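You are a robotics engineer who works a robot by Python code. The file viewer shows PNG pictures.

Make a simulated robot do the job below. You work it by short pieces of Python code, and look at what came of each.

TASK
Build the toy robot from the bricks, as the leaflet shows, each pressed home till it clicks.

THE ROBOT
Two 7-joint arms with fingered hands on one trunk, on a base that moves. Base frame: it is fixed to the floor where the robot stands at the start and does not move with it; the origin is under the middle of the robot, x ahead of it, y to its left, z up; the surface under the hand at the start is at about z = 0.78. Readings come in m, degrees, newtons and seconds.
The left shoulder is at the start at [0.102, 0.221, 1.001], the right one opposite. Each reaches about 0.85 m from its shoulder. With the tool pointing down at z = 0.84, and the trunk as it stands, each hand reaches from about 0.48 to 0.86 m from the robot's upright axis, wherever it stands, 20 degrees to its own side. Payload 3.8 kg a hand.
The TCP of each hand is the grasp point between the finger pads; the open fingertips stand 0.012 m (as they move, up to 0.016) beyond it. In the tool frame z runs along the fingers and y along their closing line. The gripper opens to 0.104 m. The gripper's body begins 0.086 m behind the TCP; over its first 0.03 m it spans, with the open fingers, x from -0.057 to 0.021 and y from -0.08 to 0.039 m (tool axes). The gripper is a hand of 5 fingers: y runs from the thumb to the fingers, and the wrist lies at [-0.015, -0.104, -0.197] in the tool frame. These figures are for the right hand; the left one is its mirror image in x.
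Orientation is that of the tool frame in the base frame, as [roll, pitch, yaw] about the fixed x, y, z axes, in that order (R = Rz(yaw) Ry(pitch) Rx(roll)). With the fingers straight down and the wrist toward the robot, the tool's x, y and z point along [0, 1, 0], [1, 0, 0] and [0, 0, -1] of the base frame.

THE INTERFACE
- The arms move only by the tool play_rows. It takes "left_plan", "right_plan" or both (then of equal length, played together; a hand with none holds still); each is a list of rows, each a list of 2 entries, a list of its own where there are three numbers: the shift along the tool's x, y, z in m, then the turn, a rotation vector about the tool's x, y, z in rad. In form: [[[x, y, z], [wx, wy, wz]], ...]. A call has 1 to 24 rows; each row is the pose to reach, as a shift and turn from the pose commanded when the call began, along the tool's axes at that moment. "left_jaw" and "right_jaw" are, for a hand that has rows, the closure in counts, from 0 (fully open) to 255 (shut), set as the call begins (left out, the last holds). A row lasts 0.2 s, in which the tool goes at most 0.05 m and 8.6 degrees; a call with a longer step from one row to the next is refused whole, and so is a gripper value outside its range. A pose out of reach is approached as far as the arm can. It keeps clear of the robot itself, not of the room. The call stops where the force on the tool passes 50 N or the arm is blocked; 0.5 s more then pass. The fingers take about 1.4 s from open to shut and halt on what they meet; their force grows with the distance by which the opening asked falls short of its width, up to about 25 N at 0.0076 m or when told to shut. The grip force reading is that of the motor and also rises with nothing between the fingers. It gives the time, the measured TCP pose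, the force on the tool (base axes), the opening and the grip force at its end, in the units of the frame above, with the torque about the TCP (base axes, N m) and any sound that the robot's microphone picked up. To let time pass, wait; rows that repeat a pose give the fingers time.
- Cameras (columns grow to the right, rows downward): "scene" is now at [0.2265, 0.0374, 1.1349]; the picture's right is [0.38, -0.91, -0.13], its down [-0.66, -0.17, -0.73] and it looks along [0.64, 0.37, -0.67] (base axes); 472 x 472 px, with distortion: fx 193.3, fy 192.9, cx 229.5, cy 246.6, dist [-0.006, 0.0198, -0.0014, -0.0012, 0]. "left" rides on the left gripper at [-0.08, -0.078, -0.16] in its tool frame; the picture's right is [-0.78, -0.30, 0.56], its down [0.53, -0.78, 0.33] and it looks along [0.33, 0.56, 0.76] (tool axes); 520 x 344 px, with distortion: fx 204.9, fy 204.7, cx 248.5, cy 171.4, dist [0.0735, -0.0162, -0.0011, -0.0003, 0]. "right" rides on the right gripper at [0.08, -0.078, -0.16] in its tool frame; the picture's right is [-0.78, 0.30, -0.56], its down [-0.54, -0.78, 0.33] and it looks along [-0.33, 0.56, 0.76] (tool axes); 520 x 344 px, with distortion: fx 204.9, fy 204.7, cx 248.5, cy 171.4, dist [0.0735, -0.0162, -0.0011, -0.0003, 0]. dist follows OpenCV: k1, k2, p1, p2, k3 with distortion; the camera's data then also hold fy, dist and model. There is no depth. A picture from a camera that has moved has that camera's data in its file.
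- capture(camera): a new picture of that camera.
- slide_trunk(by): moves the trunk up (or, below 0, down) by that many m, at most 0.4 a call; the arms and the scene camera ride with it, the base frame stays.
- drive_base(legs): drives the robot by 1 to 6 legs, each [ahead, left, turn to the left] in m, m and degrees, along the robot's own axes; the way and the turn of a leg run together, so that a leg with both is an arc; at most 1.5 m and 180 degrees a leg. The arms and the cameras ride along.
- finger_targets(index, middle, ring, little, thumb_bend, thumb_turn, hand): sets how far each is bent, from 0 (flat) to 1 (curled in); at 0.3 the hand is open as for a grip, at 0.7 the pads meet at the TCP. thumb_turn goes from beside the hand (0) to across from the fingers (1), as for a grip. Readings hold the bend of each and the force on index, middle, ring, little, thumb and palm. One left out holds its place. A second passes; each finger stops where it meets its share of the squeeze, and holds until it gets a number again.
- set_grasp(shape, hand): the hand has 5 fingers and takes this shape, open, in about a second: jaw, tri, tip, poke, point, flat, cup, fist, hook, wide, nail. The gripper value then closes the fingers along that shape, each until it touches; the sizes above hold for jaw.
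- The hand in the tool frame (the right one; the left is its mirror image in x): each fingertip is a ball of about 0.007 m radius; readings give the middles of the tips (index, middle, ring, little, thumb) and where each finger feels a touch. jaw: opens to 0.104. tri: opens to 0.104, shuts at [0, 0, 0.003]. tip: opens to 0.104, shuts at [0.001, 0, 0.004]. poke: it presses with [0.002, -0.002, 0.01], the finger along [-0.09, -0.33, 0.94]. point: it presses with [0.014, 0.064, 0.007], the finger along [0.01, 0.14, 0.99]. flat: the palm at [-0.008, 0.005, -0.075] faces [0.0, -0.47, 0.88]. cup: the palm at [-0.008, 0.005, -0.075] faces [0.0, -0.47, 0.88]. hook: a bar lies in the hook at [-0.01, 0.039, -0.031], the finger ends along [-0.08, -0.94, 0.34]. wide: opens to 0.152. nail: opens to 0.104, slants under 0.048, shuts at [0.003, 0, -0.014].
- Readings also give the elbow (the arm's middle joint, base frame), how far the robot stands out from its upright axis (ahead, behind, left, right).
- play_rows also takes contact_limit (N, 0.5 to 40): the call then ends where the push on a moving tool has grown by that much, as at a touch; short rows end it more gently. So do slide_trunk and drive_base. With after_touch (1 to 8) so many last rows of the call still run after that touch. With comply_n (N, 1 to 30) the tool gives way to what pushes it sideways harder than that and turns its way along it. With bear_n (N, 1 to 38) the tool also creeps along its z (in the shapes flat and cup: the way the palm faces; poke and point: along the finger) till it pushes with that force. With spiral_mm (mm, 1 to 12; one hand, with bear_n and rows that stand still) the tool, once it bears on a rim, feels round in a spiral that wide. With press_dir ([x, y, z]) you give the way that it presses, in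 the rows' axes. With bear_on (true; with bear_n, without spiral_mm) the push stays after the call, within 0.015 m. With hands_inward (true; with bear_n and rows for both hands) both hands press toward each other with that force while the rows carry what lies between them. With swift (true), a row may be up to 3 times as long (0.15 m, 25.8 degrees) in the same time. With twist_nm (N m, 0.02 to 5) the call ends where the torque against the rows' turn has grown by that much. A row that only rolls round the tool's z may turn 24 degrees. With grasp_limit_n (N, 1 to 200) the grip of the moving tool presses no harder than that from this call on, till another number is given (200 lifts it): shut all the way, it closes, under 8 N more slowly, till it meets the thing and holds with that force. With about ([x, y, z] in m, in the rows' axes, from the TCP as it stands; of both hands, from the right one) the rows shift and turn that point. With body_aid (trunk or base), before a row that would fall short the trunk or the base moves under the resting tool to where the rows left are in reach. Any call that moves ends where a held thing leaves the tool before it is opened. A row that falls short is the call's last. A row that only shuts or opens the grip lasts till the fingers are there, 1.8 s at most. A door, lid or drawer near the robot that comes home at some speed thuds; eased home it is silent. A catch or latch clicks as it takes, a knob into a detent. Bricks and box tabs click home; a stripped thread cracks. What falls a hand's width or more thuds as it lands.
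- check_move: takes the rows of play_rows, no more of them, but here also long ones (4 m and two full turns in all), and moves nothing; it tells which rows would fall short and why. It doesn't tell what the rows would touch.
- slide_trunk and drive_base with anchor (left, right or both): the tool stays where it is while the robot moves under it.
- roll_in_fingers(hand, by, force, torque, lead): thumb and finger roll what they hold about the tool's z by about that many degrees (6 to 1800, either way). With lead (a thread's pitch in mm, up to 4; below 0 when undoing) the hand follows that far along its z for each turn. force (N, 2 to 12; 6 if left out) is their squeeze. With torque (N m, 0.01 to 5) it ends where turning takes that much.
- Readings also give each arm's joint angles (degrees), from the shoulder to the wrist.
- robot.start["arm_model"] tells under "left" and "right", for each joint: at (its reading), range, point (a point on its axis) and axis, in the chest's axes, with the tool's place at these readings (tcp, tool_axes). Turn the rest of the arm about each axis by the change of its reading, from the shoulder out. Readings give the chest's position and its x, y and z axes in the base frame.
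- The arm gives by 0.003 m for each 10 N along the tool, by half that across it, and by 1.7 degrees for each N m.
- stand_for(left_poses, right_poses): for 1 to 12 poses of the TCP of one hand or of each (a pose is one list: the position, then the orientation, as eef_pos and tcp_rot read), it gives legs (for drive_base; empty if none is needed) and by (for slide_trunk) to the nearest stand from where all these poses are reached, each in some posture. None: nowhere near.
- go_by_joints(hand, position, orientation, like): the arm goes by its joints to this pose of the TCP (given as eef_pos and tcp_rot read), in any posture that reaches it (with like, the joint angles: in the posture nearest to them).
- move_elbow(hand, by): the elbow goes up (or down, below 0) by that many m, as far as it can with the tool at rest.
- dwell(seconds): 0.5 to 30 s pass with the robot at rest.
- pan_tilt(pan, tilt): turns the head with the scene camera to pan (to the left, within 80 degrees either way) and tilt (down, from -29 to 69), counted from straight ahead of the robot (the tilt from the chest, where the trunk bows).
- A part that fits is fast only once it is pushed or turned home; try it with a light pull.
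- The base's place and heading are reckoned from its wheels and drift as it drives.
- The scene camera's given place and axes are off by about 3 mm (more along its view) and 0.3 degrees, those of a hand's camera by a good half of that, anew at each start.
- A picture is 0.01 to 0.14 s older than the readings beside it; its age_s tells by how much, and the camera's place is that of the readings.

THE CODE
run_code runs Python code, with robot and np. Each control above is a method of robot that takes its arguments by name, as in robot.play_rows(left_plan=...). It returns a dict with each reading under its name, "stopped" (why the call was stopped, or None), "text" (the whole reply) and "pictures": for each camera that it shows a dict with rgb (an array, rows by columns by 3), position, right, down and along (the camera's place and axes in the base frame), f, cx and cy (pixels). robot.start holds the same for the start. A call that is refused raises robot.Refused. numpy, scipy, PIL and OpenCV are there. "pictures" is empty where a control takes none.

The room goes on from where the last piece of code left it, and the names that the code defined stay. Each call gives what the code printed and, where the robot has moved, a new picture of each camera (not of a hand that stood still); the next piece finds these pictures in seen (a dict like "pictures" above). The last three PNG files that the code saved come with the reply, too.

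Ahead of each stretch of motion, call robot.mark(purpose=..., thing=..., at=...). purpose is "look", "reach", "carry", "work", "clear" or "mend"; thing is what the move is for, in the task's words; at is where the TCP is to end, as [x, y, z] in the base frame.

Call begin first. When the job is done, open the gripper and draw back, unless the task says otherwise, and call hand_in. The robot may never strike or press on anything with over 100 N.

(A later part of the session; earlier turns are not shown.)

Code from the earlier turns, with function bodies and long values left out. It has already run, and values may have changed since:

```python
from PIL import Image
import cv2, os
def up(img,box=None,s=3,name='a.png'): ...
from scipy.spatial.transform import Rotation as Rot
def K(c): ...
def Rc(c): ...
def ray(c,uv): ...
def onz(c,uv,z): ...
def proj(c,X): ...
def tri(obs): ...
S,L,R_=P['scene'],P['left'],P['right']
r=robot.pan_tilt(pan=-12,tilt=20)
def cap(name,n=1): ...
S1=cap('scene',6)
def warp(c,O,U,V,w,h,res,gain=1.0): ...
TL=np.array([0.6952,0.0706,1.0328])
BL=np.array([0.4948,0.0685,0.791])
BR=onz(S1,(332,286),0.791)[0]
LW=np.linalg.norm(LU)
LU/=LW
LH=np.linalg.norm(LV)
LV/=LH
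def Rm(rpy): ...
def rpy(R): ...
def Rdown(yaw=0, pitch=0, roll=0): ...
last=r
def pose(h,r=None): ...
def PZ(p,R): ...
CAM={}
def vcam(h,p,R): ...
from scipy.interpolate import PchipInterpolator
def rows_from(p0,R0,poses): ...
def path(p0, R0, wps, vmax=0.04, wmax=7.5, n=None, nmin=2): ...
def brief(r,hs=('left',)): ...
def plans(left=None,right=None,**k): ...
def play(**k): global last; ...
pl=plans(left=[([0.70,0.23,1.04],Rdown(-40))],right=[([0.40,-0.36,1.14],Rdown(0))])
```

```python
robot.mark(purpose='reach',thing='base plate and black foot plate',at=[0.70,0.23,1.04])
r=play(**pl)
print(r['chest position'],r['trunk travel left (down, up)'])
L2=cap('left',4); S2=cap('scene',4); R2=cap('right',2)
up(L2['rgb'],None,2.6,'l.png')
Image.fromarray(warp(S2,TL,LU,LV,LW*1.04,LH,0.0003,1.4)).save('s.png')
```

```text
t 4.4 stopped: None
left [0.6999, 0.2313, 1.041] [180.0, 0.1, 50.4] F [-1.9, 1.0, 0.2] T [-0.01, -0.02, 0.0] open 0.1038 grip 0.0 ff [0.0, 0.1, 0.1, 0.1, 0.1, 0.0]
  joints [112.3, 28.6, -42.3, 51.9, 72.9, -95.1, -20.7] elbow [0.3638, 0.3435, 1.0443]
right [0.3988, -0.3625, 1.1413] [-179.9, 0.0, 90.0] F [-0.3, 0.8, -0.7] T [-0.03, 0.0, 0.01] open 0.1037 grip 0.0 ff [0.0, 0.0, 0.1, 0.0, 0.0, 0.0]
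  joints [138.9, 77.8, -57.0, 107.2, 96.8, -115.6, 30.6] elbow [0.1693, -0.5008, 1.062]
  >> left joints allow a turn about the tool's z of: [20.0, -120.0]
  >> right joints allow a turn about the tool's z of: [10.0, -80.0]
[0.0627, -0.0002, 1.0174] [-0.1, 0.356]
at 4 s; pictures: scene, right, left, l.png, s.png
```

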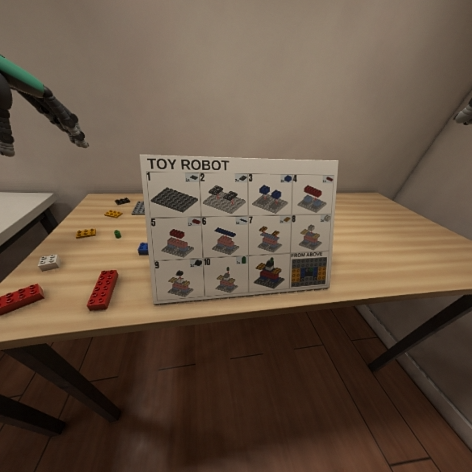

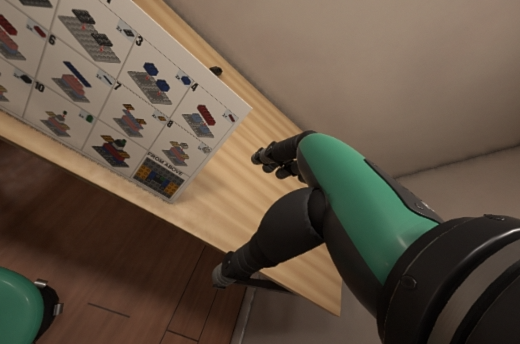

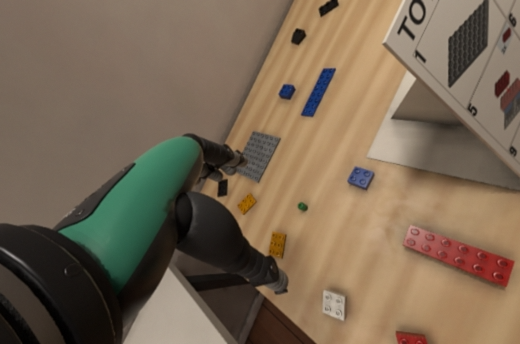

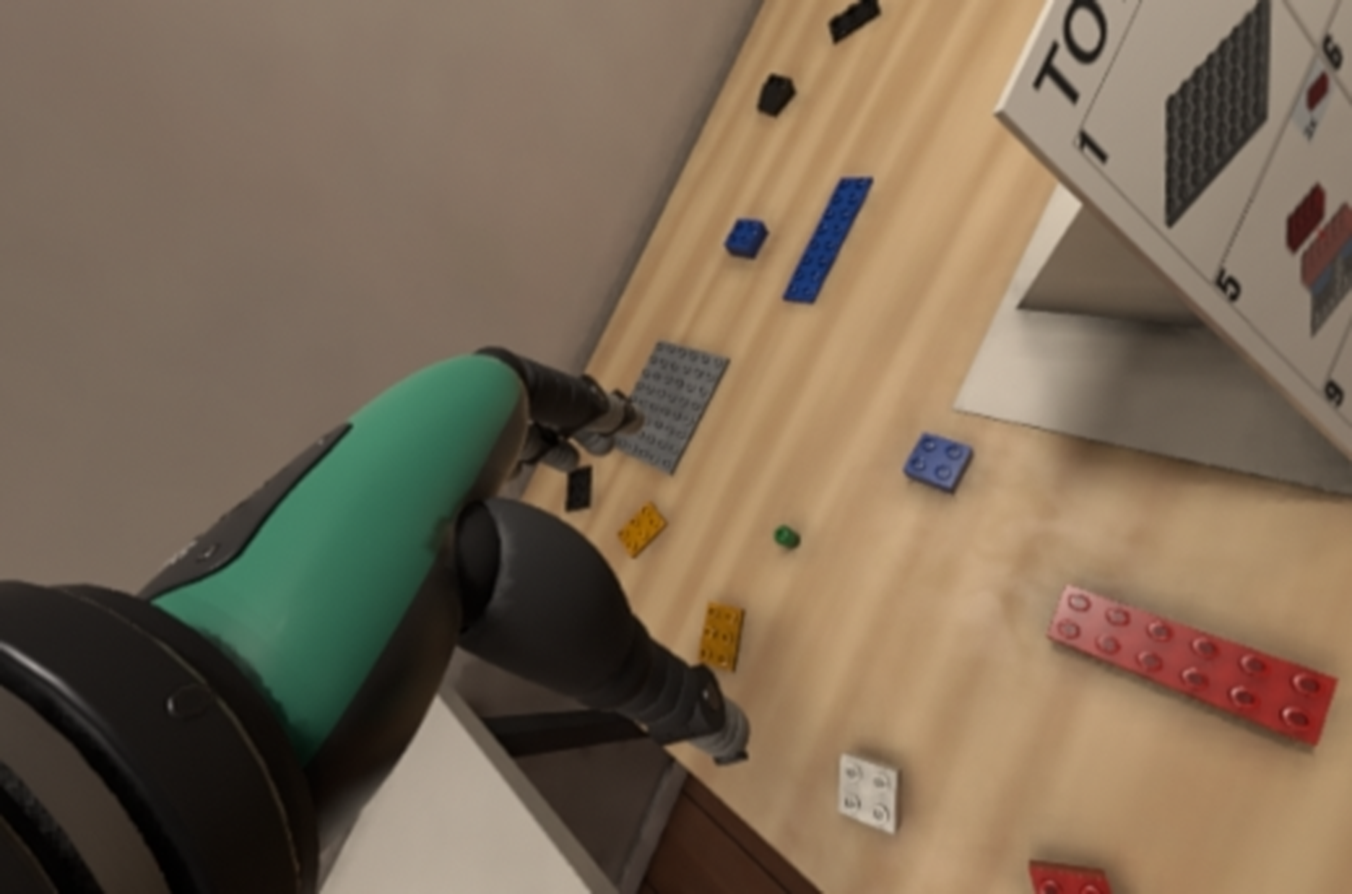

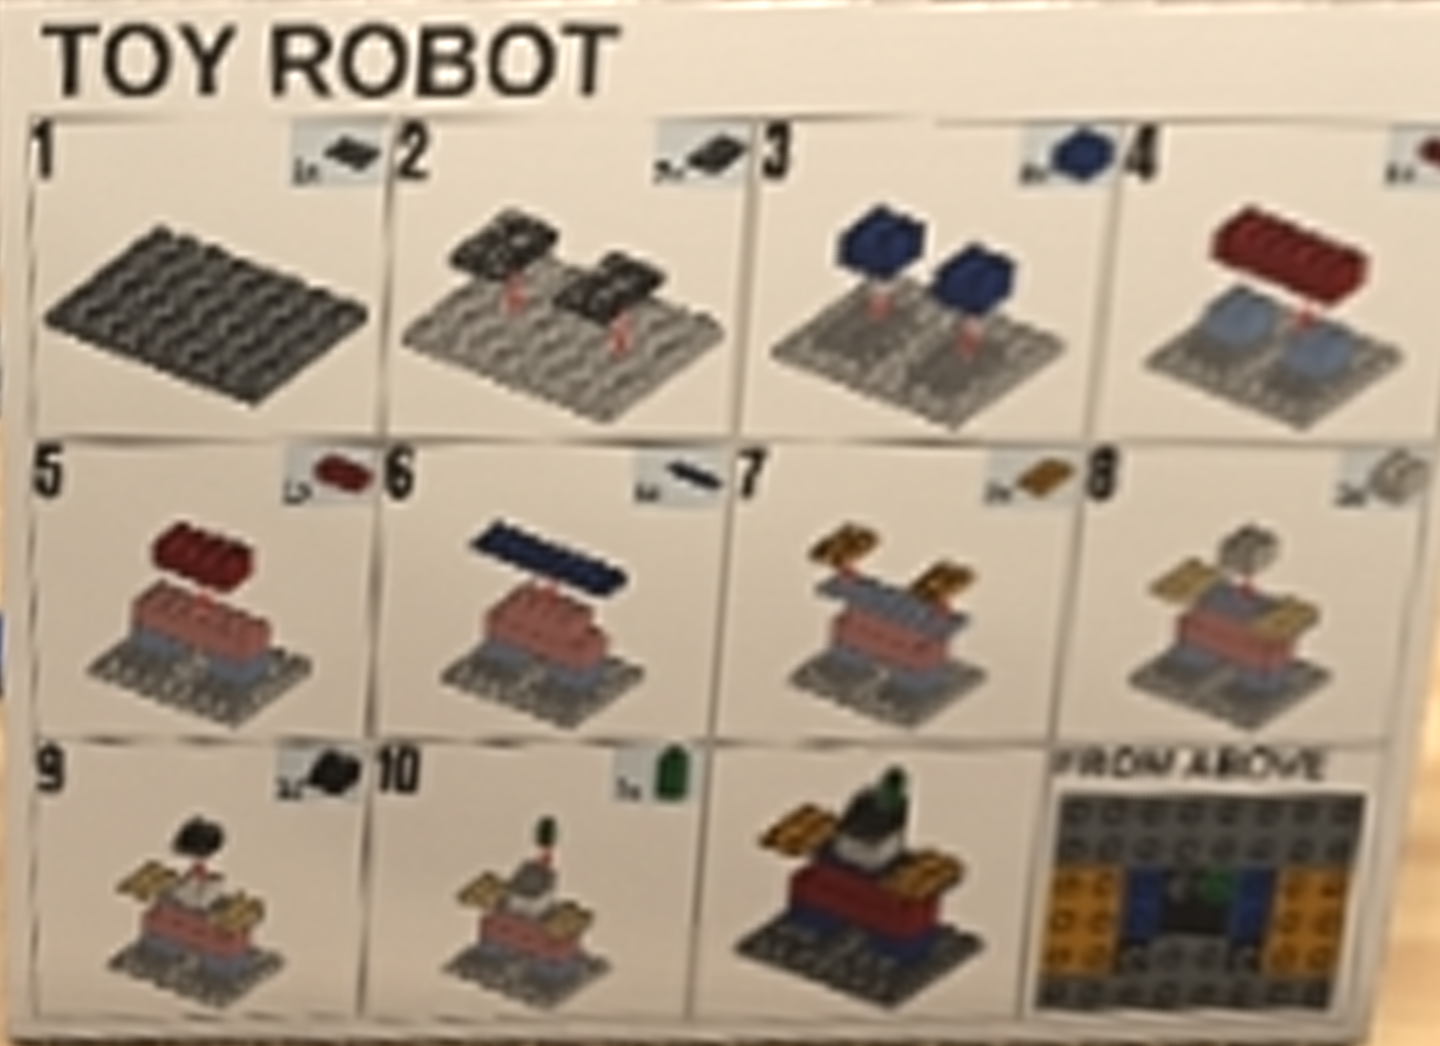

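```python
from PIL import ImageDraw
def topview(c,x0,x1,y0,y1,z,res,gain=1.0,grid=0.05,name='t.png',draw=None):
    im=warp(c,[x1,y1,z],[0,-1,0],[-1,0,0],y1-y0,x1-x0,res,gain); I=Image.fromarray(im); d=ImageDraw.Draw(I)
    if grid:
        for x in np.arange(np.ceil(x0/grid),x1/grid)*grid:
            v=(x1-x)/res; d.line([(0,v),(12,v)],fill='cyan'); d.text((14,v-5),'%.3f'%x,fill='cyan')
            for y in np.arange(np.ceil(y0/grid),y1/grid)*grid:
                u=(y1-y)/res; d.line([(u-2,v),(u+2,v)],fill='cyan'); d.line([(u,v-2),(u,v+2)],fill='cyan')
        for y in np.arange(np.ceil(y0/grid),y1/grid)*grid:
            u=(y1-y)/res; d.line([(u,0),(u,12)],fill='cyan'); d.text((u-14,14),'%.3f'%y,fill='cyan')
    if name: I.save(name)
    return I
topview(L2,0.45,1.12,-0.45,0.42,0.787,0.0006,1.2)
for n,uv in dict(blk2=(329,7),slope=(298.5,36.5),blue2=(287,91.5),bplate=(318.5,92),blk1=(222.5,188),green=(302.5,206.5),ltop=(384,43)).items(): print(n,onz(L2,uv,0.787))
print(tri([(S,(312,124)),(S1,(139,151)),(L2,(384,43))]))
print(tri([(S2,(338,160)),(R2,(252,108))]))
```

```text
blk2 [[ 0.9158 -0.3307  0.787 ]]
slope [[ 0.9736 -0.2529  0.787 ]]
blue2 [[ 0.9288 -0.076   0.787 ]]
bplate [[ 0.8384 -0.0744  0.787 ]]
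blk1 [[0.999  0.2336 0.787 ]]
green [[0.764  0.1967 0.787 ]]
ltop [[ 0.7412 -0.1891  0.787 ]]
(array([0.6473, 0.0643, 1.0436]), [array([ 1.9, -0.6]), array([-1.6,  0.4]), array([-0.6,  0.2])])
(array([ 0.6357, -0.3542,  1.0443]), [array([-0.2, -0.3]), array([-0. ,  0.4])])
at 4 s; pictures: t.png
```

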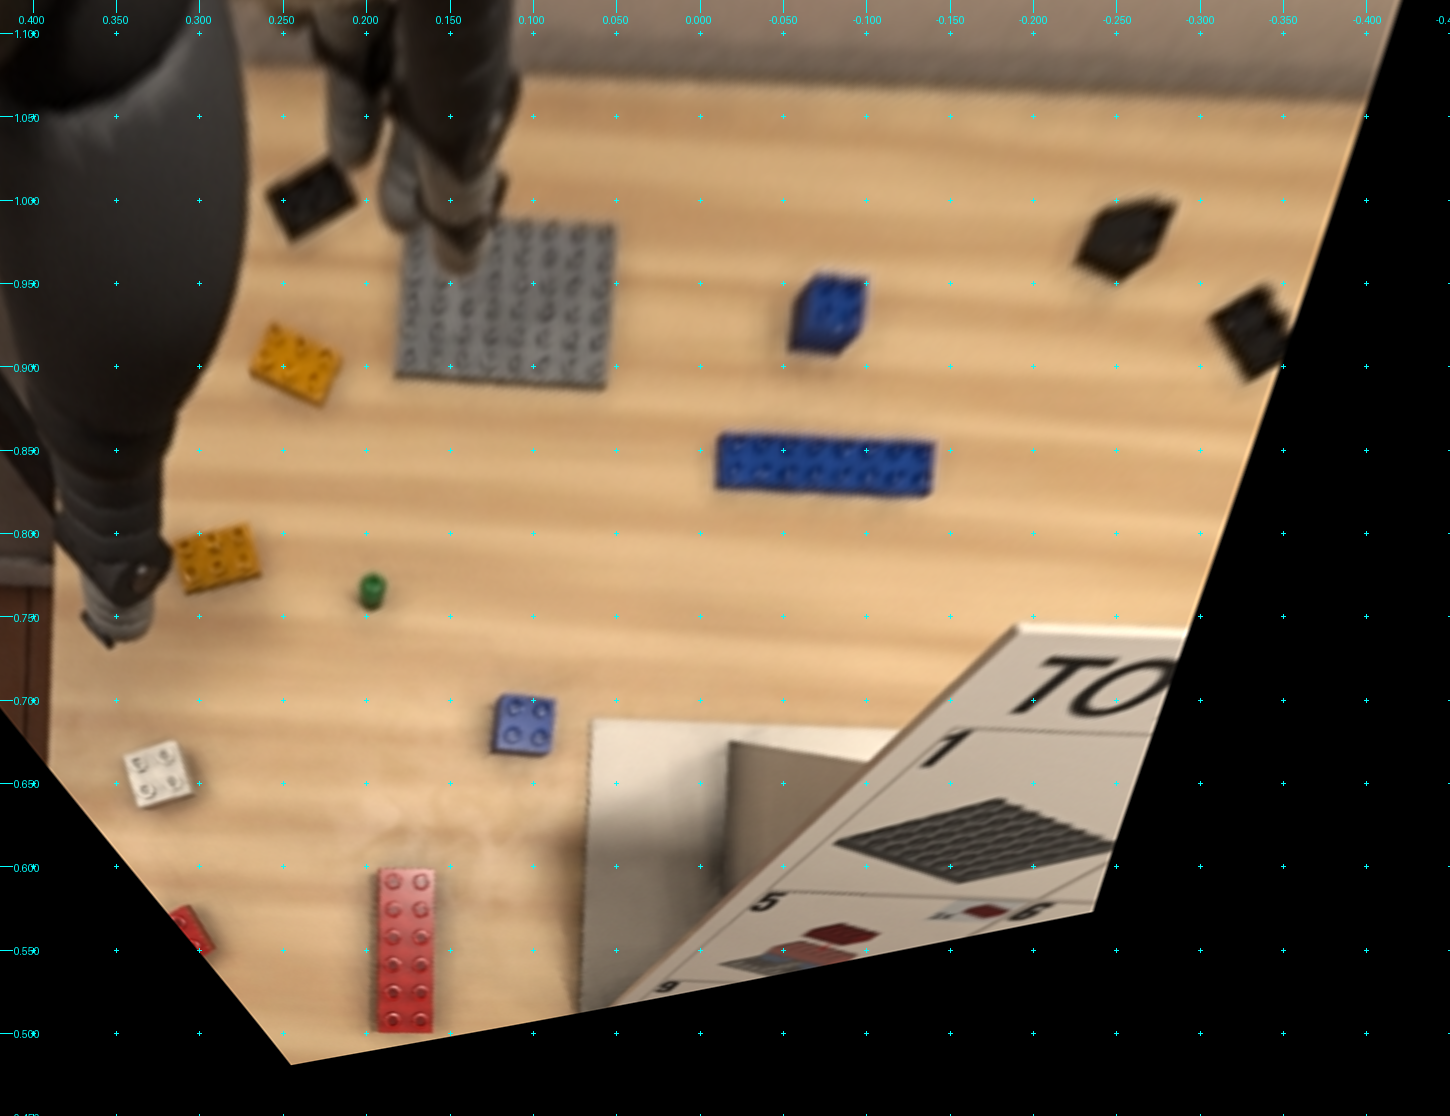

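```python
AM=robot.start['arm_model']
def chest(r=None):
    r=r or last
    return np.array(r['chest position']),np.array(r['chest axes']).T
def fk(h,q,ch):
    m=AM[h]; pts=np.array(m['point'],float); ax=np.array(m['axis'],float); dq=np.radians(np.array(q)-m['at'])
    R=np.eye(3); t=np.zeros(3); J=[];A=[]
    for i in range(7):
        J.append(R@pts[i]+t); A.append(R@ax[i])
        Ri=Rot.from_rotvec(ax[i]/np.linalg.norm(ax[i])*dq[i]).as_matrix()
        t=t+R@(pts[i]-Ri@pts[i]); R=R@Ri
    p=R@m['tcp']+t; T=R@np.array(m['tool_axes']).T
    cp,cR=ch
    return cR@p+cp,cR@T,np.array(J)@cR.T+cp,np.array(A)@cR.T
for h in ('left','right'):
    p,T,J,A=fk(h,last[h+'_joint angles'],chest()); print(p,last[h+'_eef_pos'],rpy(T),J[3],last[h+'_elbow'],J[5])
print(last['chest position'],last['chest axes'])
for x in (1.0,1.1,1.15,1.2,1.3):
    o=robot.stand_for(left_poses=[PZ([x,0.12,0.80],Rdown())]); print(x,o['text'].replace('\n',' '))
for y in (0.4,0.6,0.8):
    o=robot.stand_for(left_poses=[PZ([1.0,y,0.80],Rdown())]); print('y',y,o['text'].replace('\n',' '))
print('leg foot',onz(S,(223,350),0),onz(S2,(118,416),0),tri([(S,(223,350)),(S2,(118,416))]), 'right leg',onz(S2,(372,368),0))
print('white table leg',onz(S,(191,336),0),onz(S2,(62,428),0))
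for uv in [(50,290),(55,320),(20,275)]: print(onz(R2,uv,0.15),onz(R2,uv,0.3))
up(R2['rgb'],None,2.5,'r.png')
```

```text
[0.6985 0.2309 1.041 ] [0.6999, 0.2313, 1.041] [179.974    0.1023  50.2756] [0.3643 0.3432 1.0436] [0.3638, 0.3435, 1.0443] [0.6279 0.3094 1.2382]
[ 0.3981 -0.3624  1.142 ] [0.3988, -0.3625, 1.1413] [179.984   -0.0156  89.9062] [ 0.1664 -0.5016  1.0621] [0.1693, -0.5008, 1.062] [ 0.2936 -0.3773  1.3392]
[0.0627, -0.0002, 1.0174] [[0.9473, 0.0, -0.3202], [0.0, 1.0, 0.0], [0.3202, 0.0, 0.9473]]
1.0 legs: [[0.3, -0.075, 0.0]] by: 0.0
1.1 legs: [[0.3, 0.0, 0.0], [0.0, 0.0, -30.0]] by: 0.0
1.15 legs: [[0.3, 0.075, 0.0], [0.0, 0.0, -60.0]] by: 0.0
1.2 legs: [[0.3, 0.075, 0.0], [0.0, 0.0, -60.0]] by: 0.0
1.3 legs: None by: None
y 0.4 legs: [[0.3, 0.075, 0.0]] by: 0.0
y 0.6 legs: [[0.15, 0.45, 0.0], [0.0, 0.0, -30.0]] by: -0.1
y 0.8 legs: [[0.225, 0.75, 0.0], [0.0, 0.0, -15.0]] by: -0.1
leg foot [[0.5201 0.3629 0.    ]] [[0.5216 0.3422 0.    ]] (array([ 0.6918,  0.5547, -0.6708]), [array([-0. ,  0.2]), array([-0. , -0.3])]) right leg [[ 0.4816 -0.9547  0.    ]]
white table leg [[0.5249 0.5769 0.    ]] [[0.5322 0.5475 0.    ]]
[[ 0.2086 -0.2168  0.15  ]] [[ 0.2233 -0.2252  0.3   ]]
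[[ 0.1349 -0.2903  0.15  ]] [[ 0.1591 -0.2891  0.3   ]]
[[ 0.2253 -0.1112  0.15  ]] [[ 0.2377 -0.1333  0.3   ]]
at 4 s; pictures: scene, r.png
```

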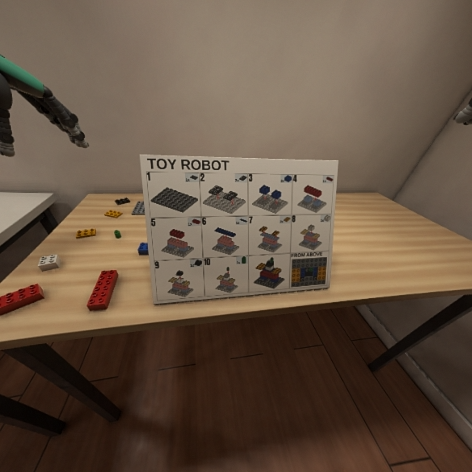

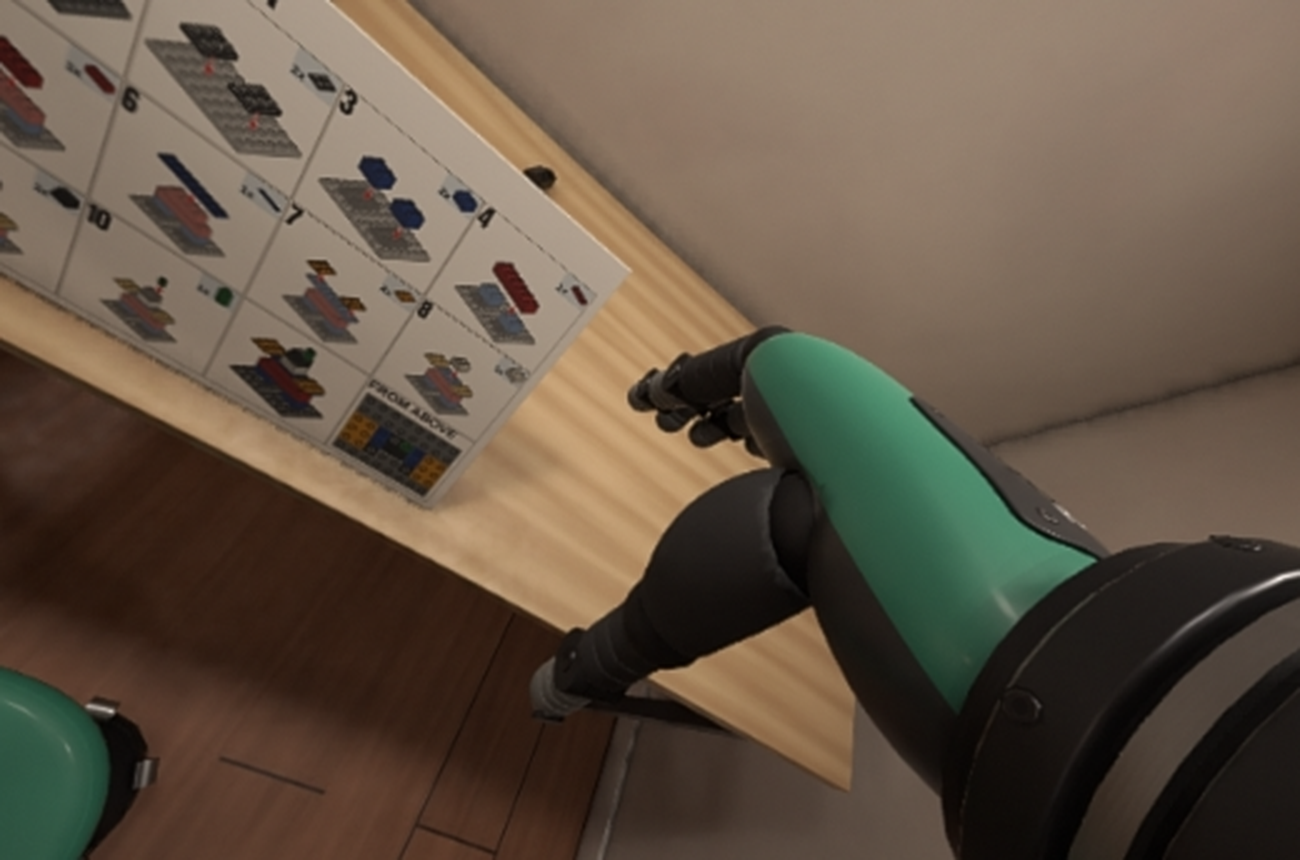

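```python
import time
from scipy.optimize import least_squares
def rodr(a,t):
    Kx=np.array([[0,-a[2],a[1]],[a[2],0,-a[0]],[-a[1],a[0],0]]); return np.eye(3)+np.sin(t)*Kx+(1-np.cos(t))*Kx@Kx
_M={h:(np.array(AM[h]['point'],float),np.array(AM[h]['axis'],float)/np.linalg.norm(AM[h]['axis'],axis=1)[:,None],np.array(AM[h]['at']),np.array(AM[h]['tcp']),np.array(AM[h]['tool_axes']).T,np.array(AM[h]['range'])) for h in AM}
def fk(h,q,ch):
    pts,ax,at,tcp,TA,_=_M[h]; dq=np.radians(np.array(q)-at)
    R=np.eye(3); t=np.zeros(3); J=np.zeros((7,3));A=np.zeros((7,3))
    for i in range(7):
        J[i]=R@pts[i]+t; A[i]=R@ax[i]; Ri=rodr(ax[i],dq[i]); t=t+R@(pts[i]-Ri@pts[i]); R=R@Ri
    cp,cR=ch
    return cR@(R@tcp+t)+cp,cR@R@TA,J@cR.T+cp,A@cR.T
def swivel(h,J):
    s,e,w=J[1],J[3],J[5]; a=(w-s)/np.linalg.norm(w-s); d=np.array([0,0,-1.]); d-=a*(a@d); d/=np.linalg.norm(d)
    o=np.cross(a,d); o=o if h=='left' else -o
    v=e-s; return np.degrees(np.arctan2(v@o,v@d))%360
def logR(R): return cv2.Rodrigues(R)[0].ravel()
def ik(h,p,R,ch,q0,sw=None,it=60):
    q=np.array(q0,float); rg=_M[h][5]
    for k in range(it):
        pp,T,J,A=fk(h,q,ch); e=np.r_[p-pp,0.3*logR(R@T.T)]
        Jm=np.r_[np.cross(A,pp-J).T,0.3*A.T]
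        if sw is not None:
            s0=swivel(h,J); g=np.zeros(7)
            for i in range(4):
                dq=np.zeros(7);dq[i]=0.05; g[i]=((swivel(h,fk(h,q+dq,ch)[2])-s0+180)%360-180)/0.05
            Jm=np.r_[Jm,0.1*g[None]]; e=np.r_[e,0.1*np.radians((sw-s0+180)%360-180)]
        if np.linalg.norm(e)<2e-4: return q,True
        dq=Jm.T@np.linalg.solve(Jm@Jm.T+1e-4*np.eye(len(e)),e); dq=np.degrees(dq); dq*=min(1,20/np.abs(dq).max())
        q=np.clip(q+dq,rg[:,0],rg[:,1])
    return q,False
# leaflet as points
LTL=np.array([0.647,0.066,1.044]);LTR=np.array([0.636,-0.354,1.044]);LBL=np.array([0.497,0.070,0.785]);LBR=np.array([0.486,-0.352,0.785])
def leafpts():
    a,b=np.meshgrid(np.linspace(0,1,43),np.linspace(0,1,16)); a=a.reshape(-1,1);b=b.reshape(-1,1)
    return (LTL*(1-a)+LTR*a)*(1-b)+(LBL*(1-a)+LBR*a)*b
LP=leafpts()
def segd(a,b,Pn):
    t=np.clip((Pn-a)@(b-a)/((b-a)@(b-a)),0,1); return np.linalg.norm(Pn-a-t[:,None]*(b-a),axis=1).min()
def clear(h,q,ch):
    p,T,J,A=fk(h,q,ch); cam=p+T@CAM[h][0]; palm=p+T@[0,-0.02,-0.09]
    return np.array([segd(J[1],J[3],LP),segd(J[3],J[5],LP),segd(J[5],palm,LP),segd(J[5],cam,LP),segd(palm,p,LP)])
def chest_at(bx,by,hd=0,dz=0):
    pit=max(0,18.94-108*dz); x=0.0641-0.56*min(dz,0.175); Rz=Rot.from_euler('z',hd,degrees=True).as_matrix()
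    return np.array([bx,by,0])+Rz@[x,0,1.0149+dz],Rz@Rot.from_euler('y',pit,degrees=True).as_matrix()
def scan(h,p,yaw,ch,sws=range(30,200,15)):
    out=[];R=Rdown(yaw)
    for sw in sws:
        for q0 in ([100,40,-40,70,70,-70,0],[130,30,-100,70,90,-30,0],[130,30,-100,70,-60,30,60]):
            q,ok=ik(h,np.array(p),R,ch,q0,sw,30)
            if ok: out.append((sw,clear(h,q,ch).min(),q)); break
    return out
tasks=[('left','foot1',[.999,.233,.785],30),('left','placeL-90',[.93,.15,.79],-90),('left','placeL0',[.94,.12,.82],0),
('right','foot2 a',[.918,-.332,.785],-55),('right','foot2 b',[.918,-.332,.785],35),('right','placeR90',[.93,.085,.79],90),('right','placeR0',[.93,.085,.79],0),
('right','slope',[.973,-.252,.79],0),('right','slopeplace',[.94,.12,.89],0),
('left','bplate',[.84,-.075,.785],0),('right','bplate',[.84,-.075,.785],0),('left','blue2',[.924,-.07,.79],-90),('left','red6',[.548,.177,.79],-90),('left','red4',[.547,.326,.79],30),('left','blue1',[.685,.105,.79],0),('left','blue1',[.685,.105,.79],-90)]
t0=time.time()
for st in ((0.3,0.0,0,0),(0.3,0.0,0,0.12)):
    ch=chest_at(*st); print(st)
    for h,n,p,yaw in tasks:
        o=scan(h,p,yaw,ch); print('  ',h,n,yaw,' '.join('%d:%.0f'%(a,b*1000) for a,b,_ in o))
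print(time.time()-t0)
print([swivel(h,fk(h,rr[h+'_joint angles'],chest(rr))[2]) for rr in (robot.start,last) for h in ('left','right')])
```

```text
(0.3, 0.0, 0, 0)
   left foot1 30 30:199 45:217 60:229 75:236 90:240 105:242 120:242 135:236
   left placeL-90 -90 30:204 45:219 60:229 75:235 90:239 105:240 120:240 135:238
   left placeL0 0 30:188 45:192 60:194 75:195 90:194 105:191 120:187 135:179
   right foot2 a -55 30:8 45:7 60:30 75:55 90:62 105:46 120:42
   right foot2 b 35 30:7 45:44 60:76 75:100 90:108 105:101
   right placeR90 90 30:7 45:7 60:4 75:5 90:6 105:8 120:5 135:19 150:36
   right placeR0 0 30:7 45:5 60:4 75:9 90:7 105:6 120:25 135:57 150:80 165:78
   right slope 0 30:5 45:2 60:24 75:48 90:65 105:50 120:47
   right slopeplace 0 30:4 45:5 60:5 75:7 90:7 105:23 120:53 135:81 150:106 165:113
   left bplate 0 30:100 45:105 60:104 75:99 90:90 105:76 120:63 135:54 150:50 165:43
   right bplate 0 30:8 45:0 60:2 75:6 90:22 105:11 120:38 135:47
   left blue2 -90 30:135 45:152 60:165 75:173 90:177 105:170 120:159 135:146 150:130
   left red6 -90 
   left red4 30 
   left blue1 0 
   left blue1 -90 30:115 45:115 60:115 75:115 90:115 105:115
(0.3, 0.0, 0, 0.12)
   left foot1 30 30:185 45:200 60:209 75:214 90:215 105:214 120:210 135:203
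   left placeL-90 -90 
   left placeL0 0 30:155 45:165 60:171 75:175 90:177 105:177 120:175 135:171
   right foot2 a -55 30:4 45:1 60:9 75:7 90:7 105:28 120:56 135:77
   right foot2 b 35 30:17 45:40 60:57 75:68 90:72 105:72 120:73 135:77
   right placeR90 90 
   right placeR0 0 30:4 45:0 60:2 75:7 90:11 105:32 120:49 135:59
   right slope 0 30:7 45:6 60:5 75:7 90:5 105:32 120:58 135:79
   right slopeplace 0 30:3 45:12 60:26 75:44 90:63 105:82 120:97 135:107 150:113
   left bplate 0 30:31 45:43 60:49 75:49 90:44 105:39 120:41 135:47 150:48
   right bplate 0 30:4 45:2 60:6 75:7 90:8 105:23 120:43 135:53
   left blue2 -90 
   left red6 -90 30:115 45:115 60:115 75:115 90:116 105:116 120:116 135:115
   left red4 30 
   left blue1 0 30:5 45:5 60:5 75:5 90:5 105:5 120:5
   left blue1 -90 30:115 45:115 60:115 75:115 90:115 105:115 120:115
34.03820180892944
[np.float64(42.721993939756125), np.float64(77.32223176641504), np.float64(45.07122413100755), np.float64(49.945387652428245)]
at 4 s; pictures: none, as the robot has not moved
```

```python
I0=(np.zeros(3),np.eye(3))
Z={}
for h in AM:
    p,T,J,A=fk(h,np.zeros(7),I0); Z[h]=(p,T,J,A); print(h,p,'\n',T,'\n',np.c_[J,A], 'wrist in tool',T.T@(J[5]-p))
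def pk1(w,u,v):
    u=u-w*(w@u); v=v-w*(w@v); return np.arctan2(w@np.cross(u,v),u@v)
def dec3(a,b,c,R):
    # R=Ra Rb Rc
    v=R@c; k=a@b; al=(k*(b@c)-a@v)/(k*k-1); be=(k*(a@v)-b@c)/(k*k-1); n=np.cross(a,b)
    g=(1-al*al-be*be-2*al*be*k)/(n@n)
    if g<0: return []
    o=[]
    for s in (1,-1):
        z=al*a+be*b+s*np.sqrt(g)*n; t2=pk1(b,c,z); t1=pk1(a,z,v)
        Rr=(rodr(a,t1)@rodr(b,t2)).T@R; u=np.cross(c,b); o.append(np.degrees([t1,t2,pk1(c,u,Rr@u)]))
    return o
_E={}
for h in AM:
    p,T,J,A=Z[h]; q4=np.linspace(2,144,285); W=np.array([J[3]+rodr(A[3],np.radians(t))@(J[5]-J[3])-J[1] for t in q4]); D=np.linalg.norm(W,axis=1); i=D.argmax(); _E[h]=(q4[i:],D[i:]); print(h,q4[i],D[i],D[-1])
def frame(a,v):
    a=a/np.linalg.norm(a); v=v-a*(a@v); v/=np.linalg.norm(v); return np.c_[a,v,np.cross(a,v)]
def aik(h,p,R,ch,sw,marg=2):
    p0,T0,J,A=Z[h]; cp,cR=ch; rg=_M[h][5]
    s=cR@J[1]+cp; w=p+R@(T0.T@(J[5]-p0)); D=np.linalg.norm(w-s); q4s,Ds=_E[h]
    if D>Ds[0] or D<Ds[-1]: return []
    q4=np.interp(-D,-Ds,q4s); R4=rodr(A[3],np.radians(q4))
    a=(w-s)/D; d=np.array([0,0,-1.]); d-=a*(a@d); d/=np.linalg.norm(d); o=np.cross(a,d)*(1 if h=='left' else -1)
    v=np.cos(np.radians(sw))*d+np.sin(np.radians(sw))*o
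    Rs=cR.T@frame(a,v)@frame(J[3]+R4@(J[5]-J[3])-J[1],J[3]-J[1]).T
    Rw=(Rs@R4).T@cR.T@R@T0.T; out=[]
    for a3 in dec3(A[0],A[1],A[2],Rs):
        if np.any(a3<rg[:3,0]+marg) or np.any(a3>rg[:3,1]-marg): continue
        for b3 in dec3(A[4],A[5],A[6],Rw):
            if np.any(b3<rg[4:,0]+marg) or np.any(b3>rg[4:,1]-marg): continue
            out.append(np.r_[a3,q4,b3])
    return out
for h in AM:
    J=fk(h,last[h+'_joint angles'],chest())[2]; print(aik(h,*pose(h),chest(),swivel(h,J),-3),last[h+'_joint angles'])
```

```text
left [ 0.0044  0.2062 -0.8403] 
 [[-0.      0.7988 -0.6016]
 [ 1.      0.0001  0.0001]
 [ 0.0001 -0.6016 -0.7988]] 
 [[ 0.0396  0.152   0.0002  0.     -1.     -0.0001]
 [ 0.0396  0.221   0.0002  1.     -0.      0.0003]
 [ 0.0396  0.221  -0.0875 -0.0003 -0.0001  1.    ]
 [ 0.0692  0.221  -0.2919 -0.     -1.     -0.0002]
 [ 0.0397  0.2211 -0.3969 -0.0002 -0.0002  1.    ]
 [ 0.0397  0.2211 -0.6199 -0.     -1.     -0.0002]
 [ 0.0397  0.2212 -0.675  -0.0003 -0.0001  1.    ]] wrist in tool [ 0.0149 -0.1044 -0.1973]
right [ 0.0045 -0.206  -0.8402] 
 [[ 0.0002  0.7988 -0.6015]
 [ 1.     -0.0001  0.0002]
 [ 0.0001 -0.6015 -0.7988]] 
 [[ 0.0396 -0.1522  0.0002  0.     -1.     -0.0001]
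 [ 0.0396 -0.2212  0.0002 -1.      0.     -0.0003]
 [ 0.0396 -0.2212 -0.0874  0.0003  0.0001 -1.    ]
 [ 0.0693 -0.2212 -0.2918 -0.     -1.     -0.0001]
 [ 0.0397 -0.2211 -0.3967  0.0003  0.0001 -1.    ]
 [ 0.0398 -0.221  -0.6198 -0.0001 -1.     -0.0001]
 [ 0.0398 -0.2211 -0.6748  0.0004  0.0001 -1.    ]] wrist in tool [-0.015  -0.1044 -0.1973]
left 11.0 0.6229681756052728 0.25019587228466483
right 11.0 0.6228271879627889 0.2501720792586931
[array([112.5338,  28.3736, -42.4229,  51.2765,  72.7791, -94.9753, -20.9085]), array([ 112.5338,   28.3736,  -42.4229,   51.2765, -107.2113,   94.9645,  159.085 ])] [112.3, 28.6, -42.3, 51.9, 72.9, -95.1, -20.7]
[array([ 138.1264,   77.7068,  -56.3077,  107.1544,   96.6791, -115.6759,   30.4959]), array([ 138.1264,   77.7068,  -56.3077,  107.1544,  -83.3255,  115.6709, -149.5107]), array([ -41.8774,  102.2953,  123.6962,  107.1544,   96.6791, -115.6759,   30.4959]), array([ -41.8774,  102.2953,  123.6962,  107.1544,  -83.3255,  115.6709, -149.5107])] [138.9, 77.8, -57.0, 107.2, 96.8, -115.6, 30.6]
at 4 s; pictures: none, as the robot has not moved
```

```python
L2=cap('left',12); R2=cap('right',12)
def crop(c,uv,w=30,s=12,gain=1.0,gamma=1.0):
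    x,y=int(uv[0]),int(uv[1]); f=c.get('f32',c['rgb'].astype(np.float32))
    M=np.array([[s,0,-(x-w)*s+(s-1)/2],[0,s,-(y-w)*s+(s-1)/2]],float)
    im=cv2.warpAffine(f,M,(2*w*s,2*w*s),flags=cv2.INTER_CUBIC)
    return np.clip(255*(np.clip(im,0,255)*gain/255)**gamma,0,255).astype(np.uint8)
Image.fromarray(np.hstack([crop(L2,(298,36),16,18,2,0.7),crop(R2,(216,71),16,18,2,0.7)])).save('a.png')
topview(L,0.48,0.72,0.12,0.40,0.799,0.0003,1.1,0.02,'t.png')
```

```text
at 4 s; pictures: a.png, t.png
```

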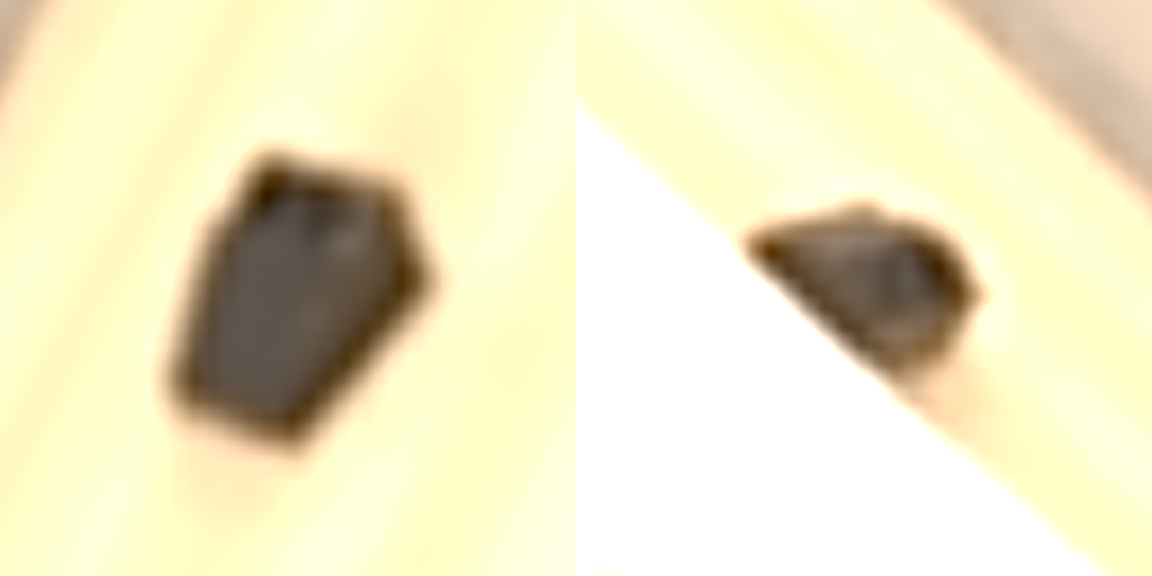

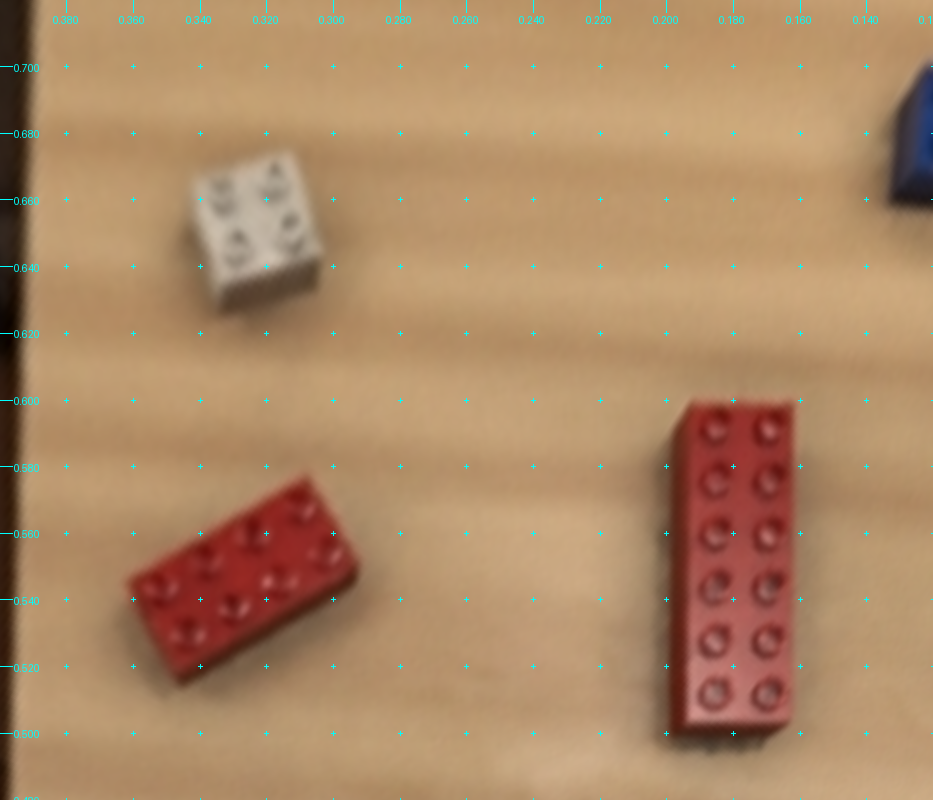

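```python
PI=0.016; HB=0.0192; HP=0.0064; SR=0.0048; SH=0.0034; ZT=0.78
def prism(xy,z0,z1,lab_top,lab_side):
    xy=np.array(xy,float); n=len(xy); F=[(np.c_[xy,np.full(n,z1)],np.array([0,0,1.]),lab_top)]
    for i in range(n):
        a,b=xy[i],xy[(i+1)%n]; nn=np.array([b[1]-a[1],a[0]-b[0],0]); nn/=np.linalg.norm(nn)
        F.append((np.array([[*a,z0],[*b,z0],[*b,z1],[*a,z1]]),nn,lab_side(i)))
    return F
def circ(cx,cy,r,n=12): t=np.arange(n)*2*np.pi/n; return np.c_[cx+r*np.cos(t),cy+r*np.sin(t)]
def model(kind,nx=2,ny=2,h=HB):
    # origin: middle of the underside; returns list of solids (lists of faces)
    a,b=nx*PI/2-1e-4,ny*PI/2-1e-4; studs=[((i-(nx-1)/2)*PI,(j-(ny-1)/2)*PI) for i in range(nx) for j in range(ny)]
    if kind=='box': body=prism([(-a,-b),(a,-b),(a,b),(-a,b)],0,h,0,lambda i:1+i)
    elif kind=='round': body=prism(circ(0,0,a,20),0,h,0,lambda i:1+i//5)
    elif kind=='slope': # slope faces -x
        l=0.0034; pr=[(-a,0),(a,0),(a,h),(0,h),(-a,l)]; studs=[s for s in studs if s[0]>0]
        body=[(np.array([[x,s*b,z] for x,z in pr]),np.array([0,s,0.]),1+(s>0)*2) for s in(-1,1)]
        for i,lab in ((1,2),(2,0),(3,10),(4,4)):
            p,q=pr[i],pr[(i+1)%5]; nn=np.array([q[1]-p[1],0,p[0]-q[0]]); nn/=np.linalg.norm(nn)
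            body.append((np.array([[p[0],-b,p[1]],[p[0],b,p[1]],[q[0],b,q[1]],[q[0],-b,q[1]]]),nn,lab))
    return [body]+[prism(circ(x,y,SR*1.02),h,h+SH,5,lambda i:6+i//3) for x,y in studs]
MOD=dict(base=model('box',6,8,HP),foot=model('box',3,2,HP),b22=model('box',2,2),r6=model('box',2,6),r4=model('box',2,4),p8=model('box',2,8,HP),slope=model('slope'),green=model('round',1,1))
def Rz(d): return rodr(np.array([0,0,1.]),np.radians(d))
def fproj(c,X):
    Y=(X-c['position'])@Rc(c).T; x=Y[:,0]/Y[:,2]; y=Y[:,1]/Y[:,2]; r2=x*x+y*y; k1,k2,p1,p2,k3=c['dist']; f=1+k1*r2+k2*r2*r2
    return np.c_[c['f']*(x*f+2*p1*x*y+p2*(r2+2*x*x))+c['cx'],c['fy']*(y*f+p1*(r2+2*y*y)+2*p2*x*y)+c['cy']]
def labels(c,items,box,ss=8):
    x0,y0,x1,y1=box; im=np.zeros(((y1-y0)*ss,(x1-x0)*ss),np.uint8)
    for k,(m,p,R) in enumerate(items):
        sol=MOD[m]; order=[0]+sorted(range(1,len(sol)),key=lambda i:-np.linalg.norm(R@sol[i][0][0].mean(0)+p-c['position']))
        cl=R.T@(c['position']-p); fs=[f for i in order for f in sol[i] if f[1]@(cl-f[0][0])>0]
        uv=fproj(c,np.vstack([f[0] for f in fs])@R.T+p); uv=np.round(((uv-[x0,y0]+.5)*ss-.5)*16).astype(np.int32); j=0
        for f in fs:
            n=len(f[0]); cv2.fillConvexPoly(im,uv[j:j+n],int(1+k*11+f[2]),cv2.LINE_8,4); j+=n
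    return im
def bbox(c,items,pad):
    uv=np.vstack([fproj(c,np.vstack([f[0] for f in MOD[m][0]])@R.T+p) for m,p,R in items]); H,W=c['rgb'].shape[:2]
    return (max(0,int(uv[:,0].min()-pad)),max(0,int(uv[:,1].min()-pad)),min(W,int(uv[:,0].max()+pad+1)),min(H,int(uv[:,1].max()+pad+1)))
def synth(c,items,box,w,sig=0.75,ss=8):
    x0,y0,x1,y1=box; lab=labels(c,items,box,ss); H,W=y1-y0,x1-x0; B=[]
    blk=lab.reshape(H,ss,W,ss)
    for l in np.unique(lab):
        m=(blk==l).mean((1,3),dtype=np.float32); m=cv2.GaussianBlur(m,(0,0),sig,borderType=cv2.BORDER_REPLICATE); B.append(m)
        if (l==0 or m.sum()>150):
            u,v=np.meshgrid(np.linspace(-1,1,W),np.linspace(-1,1,H)); B+=[m*u,m*v]
    B=np.array(B).reshape(len(B),-1).T; img=c.get('f32',c['rgb'])[y0:y1,x0:x1].reshape(-1,3).astype(float); ww=w.reshape(-1,1)
    Bw=B*ww; co=np.linalg.solve(Bw.T@Bw+1e-3*np.eye(B.shape[1]),Bw.T@(img*ww)); pred=B@co
    return ((pred-img)*ww).ravel(),pred.reshape(H,W,3)
def fitgen(cams,fn,x0,steps,pad=5,it=8,masks=None,sig=0.75,rounds=2):
    # fn(x,c)-> items ; Gauss-Newton with central differences
    x=np.array(x0,float); steps=np.array(steps,float)
    for rd in range(rounds):
        boxes=[bbox(c,fn(x,c),pad+1) for c in cams]; ws=[]
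        for i,(c,b) in enumerate(zip(cams,boxes)):
            w=cv2.dilate((labels(c,fn(x,c),b,1)>0).astype(np.uint8),cv2.getStructuringElement(cv2.MORPH_ELLIPSE,(2*pad+1,2*pad+1))).astype(float)
            mk=masks[i] if masks else c.get('mask')
            if mk is not None: w*=mk[b[1]:b[3],b[0]:b[2]]
            ws.append(w)
        res=lambda x:np.concatenate([synth(c,fn(x,c),b,w,sig)[0] for c,b,w in zip(cams,boxes,ws)])
        r0=res(x)
        for k in range(it):
            Jm=np.array([(res(x+np.eye(len(x))[i]*steps[i])-res(x-np.eye(len(x))[i]*steps[i]))/2 for i in range(len(x))]).T
            d=-np.linalg.solve(Jm.T@Jm+1e-6*np.eye(len(x)),Jm.T@r0); best=None
            for a in (0.5,1,2,4):
                rr=res(x+a*d*steps)
                if rr@rr<(r0@r0 if best is None else best[1]@best[1]): best=(a,rr)
            if best is None: break
            x=x+best[0]*d*steps; r0=best[1]
            if np.abs(best[0]*d).max()<0.05: break
    return x,np.sqrt(r0@r0/(3*sum(w.sum() for w in ws)))
def fit(cams,m,x,y,yaw,z=None,freez=False,**k):
    z=ZT if z is None else z
    if freez: return fitgen(cams,lambda v,c:[(m,v[[0,1,3]],Rz(v[2]))],[x,y,yaw,z],[4e-4,4e-4,1,4e-4],**k)
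    return fitgen(cams,lambda v,c:[(m,np.array([v[0],v[1],z]),Rz(v[2]))],[x,y,yaw],[4e-4,4e-4,1],**k)
def overlay(c,items,pad=14,s=8,gain=1.3,gamma=0.8,box=None):
    b=box or bbox(c,items,pad); f=c.get('f32',c['rgb'].astype(np.float32))[b[1]:b[3],b[0]:b[2]]
    im=cv2.resize(f,None,fx=s,fy=s,interpolation=cv2.INTER_CUBIC); im=np.clip(255*(np.clip(im,0,255)*gain/255)**gamma,0,255).astype(np.uint8)
    lab=labels(c,items,b,s).astype(int); k=(lab-1)%11; lab=np.where((lab>0)&(k>=6)&(k<=9),lab-k+6,lab)
    e=(lab!=np.roll(lab,1,0))|(lab!=np.roll(lab,1,1)); im[e]=(0,255,255); return im
def show(ims,name='o.png'):
    H=max(i.shape[0] for i in ims); Image.fromarray(np.hstack([np.pad(i,((0,H-i.shape[0]),(0,4),(0,0))) for i in ims])).save(name)
t0=time.time(); out=[]
for yaw in range(0,360,30):
    x,e=fit([L2],'slope',0.971,-0.248,yaw); out.append((e,x)); print(yaw,x,round(e,2))
e,x=min(out,key=lambda t:t[0]); it=[('slope',np.array([x[0],x[1],ZT]),Rz(x[2]))]
show([overlay(L2,it,8,16),overlay(R2,it,8,16)]); print(time.time()-t0)
```

```text
0 [  0.9713  -0.2498 -16.2381] 10.21
30 [  0.9714  -0.2504 -11.0237] 10.27
60 [  0.9714  -0.2503 -10.8094] 10.23
90 [  0.979   -0.2531 153.9538] 16.51
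120 [  0.9771  -0.2564 122.8848] 20.01
150 [  0.9785  -0.2532 151.9578] 16.56
180 [  0.9787  -0.252  181.2248] 18.35
210 [  0.977   -0.2529 217.2006] 17.0
240 [  0.9758  -0.2506 245.5356] 6.56
270 [  0.9755  -0.2504 245.3819] 6.55
300 [  0.9757  -0.2505 245.3389] 6.54
330 [  0.9714  -0.2499 343.4712] 10.25
4.022956609725952
at 4 s; pictures: o.png
```

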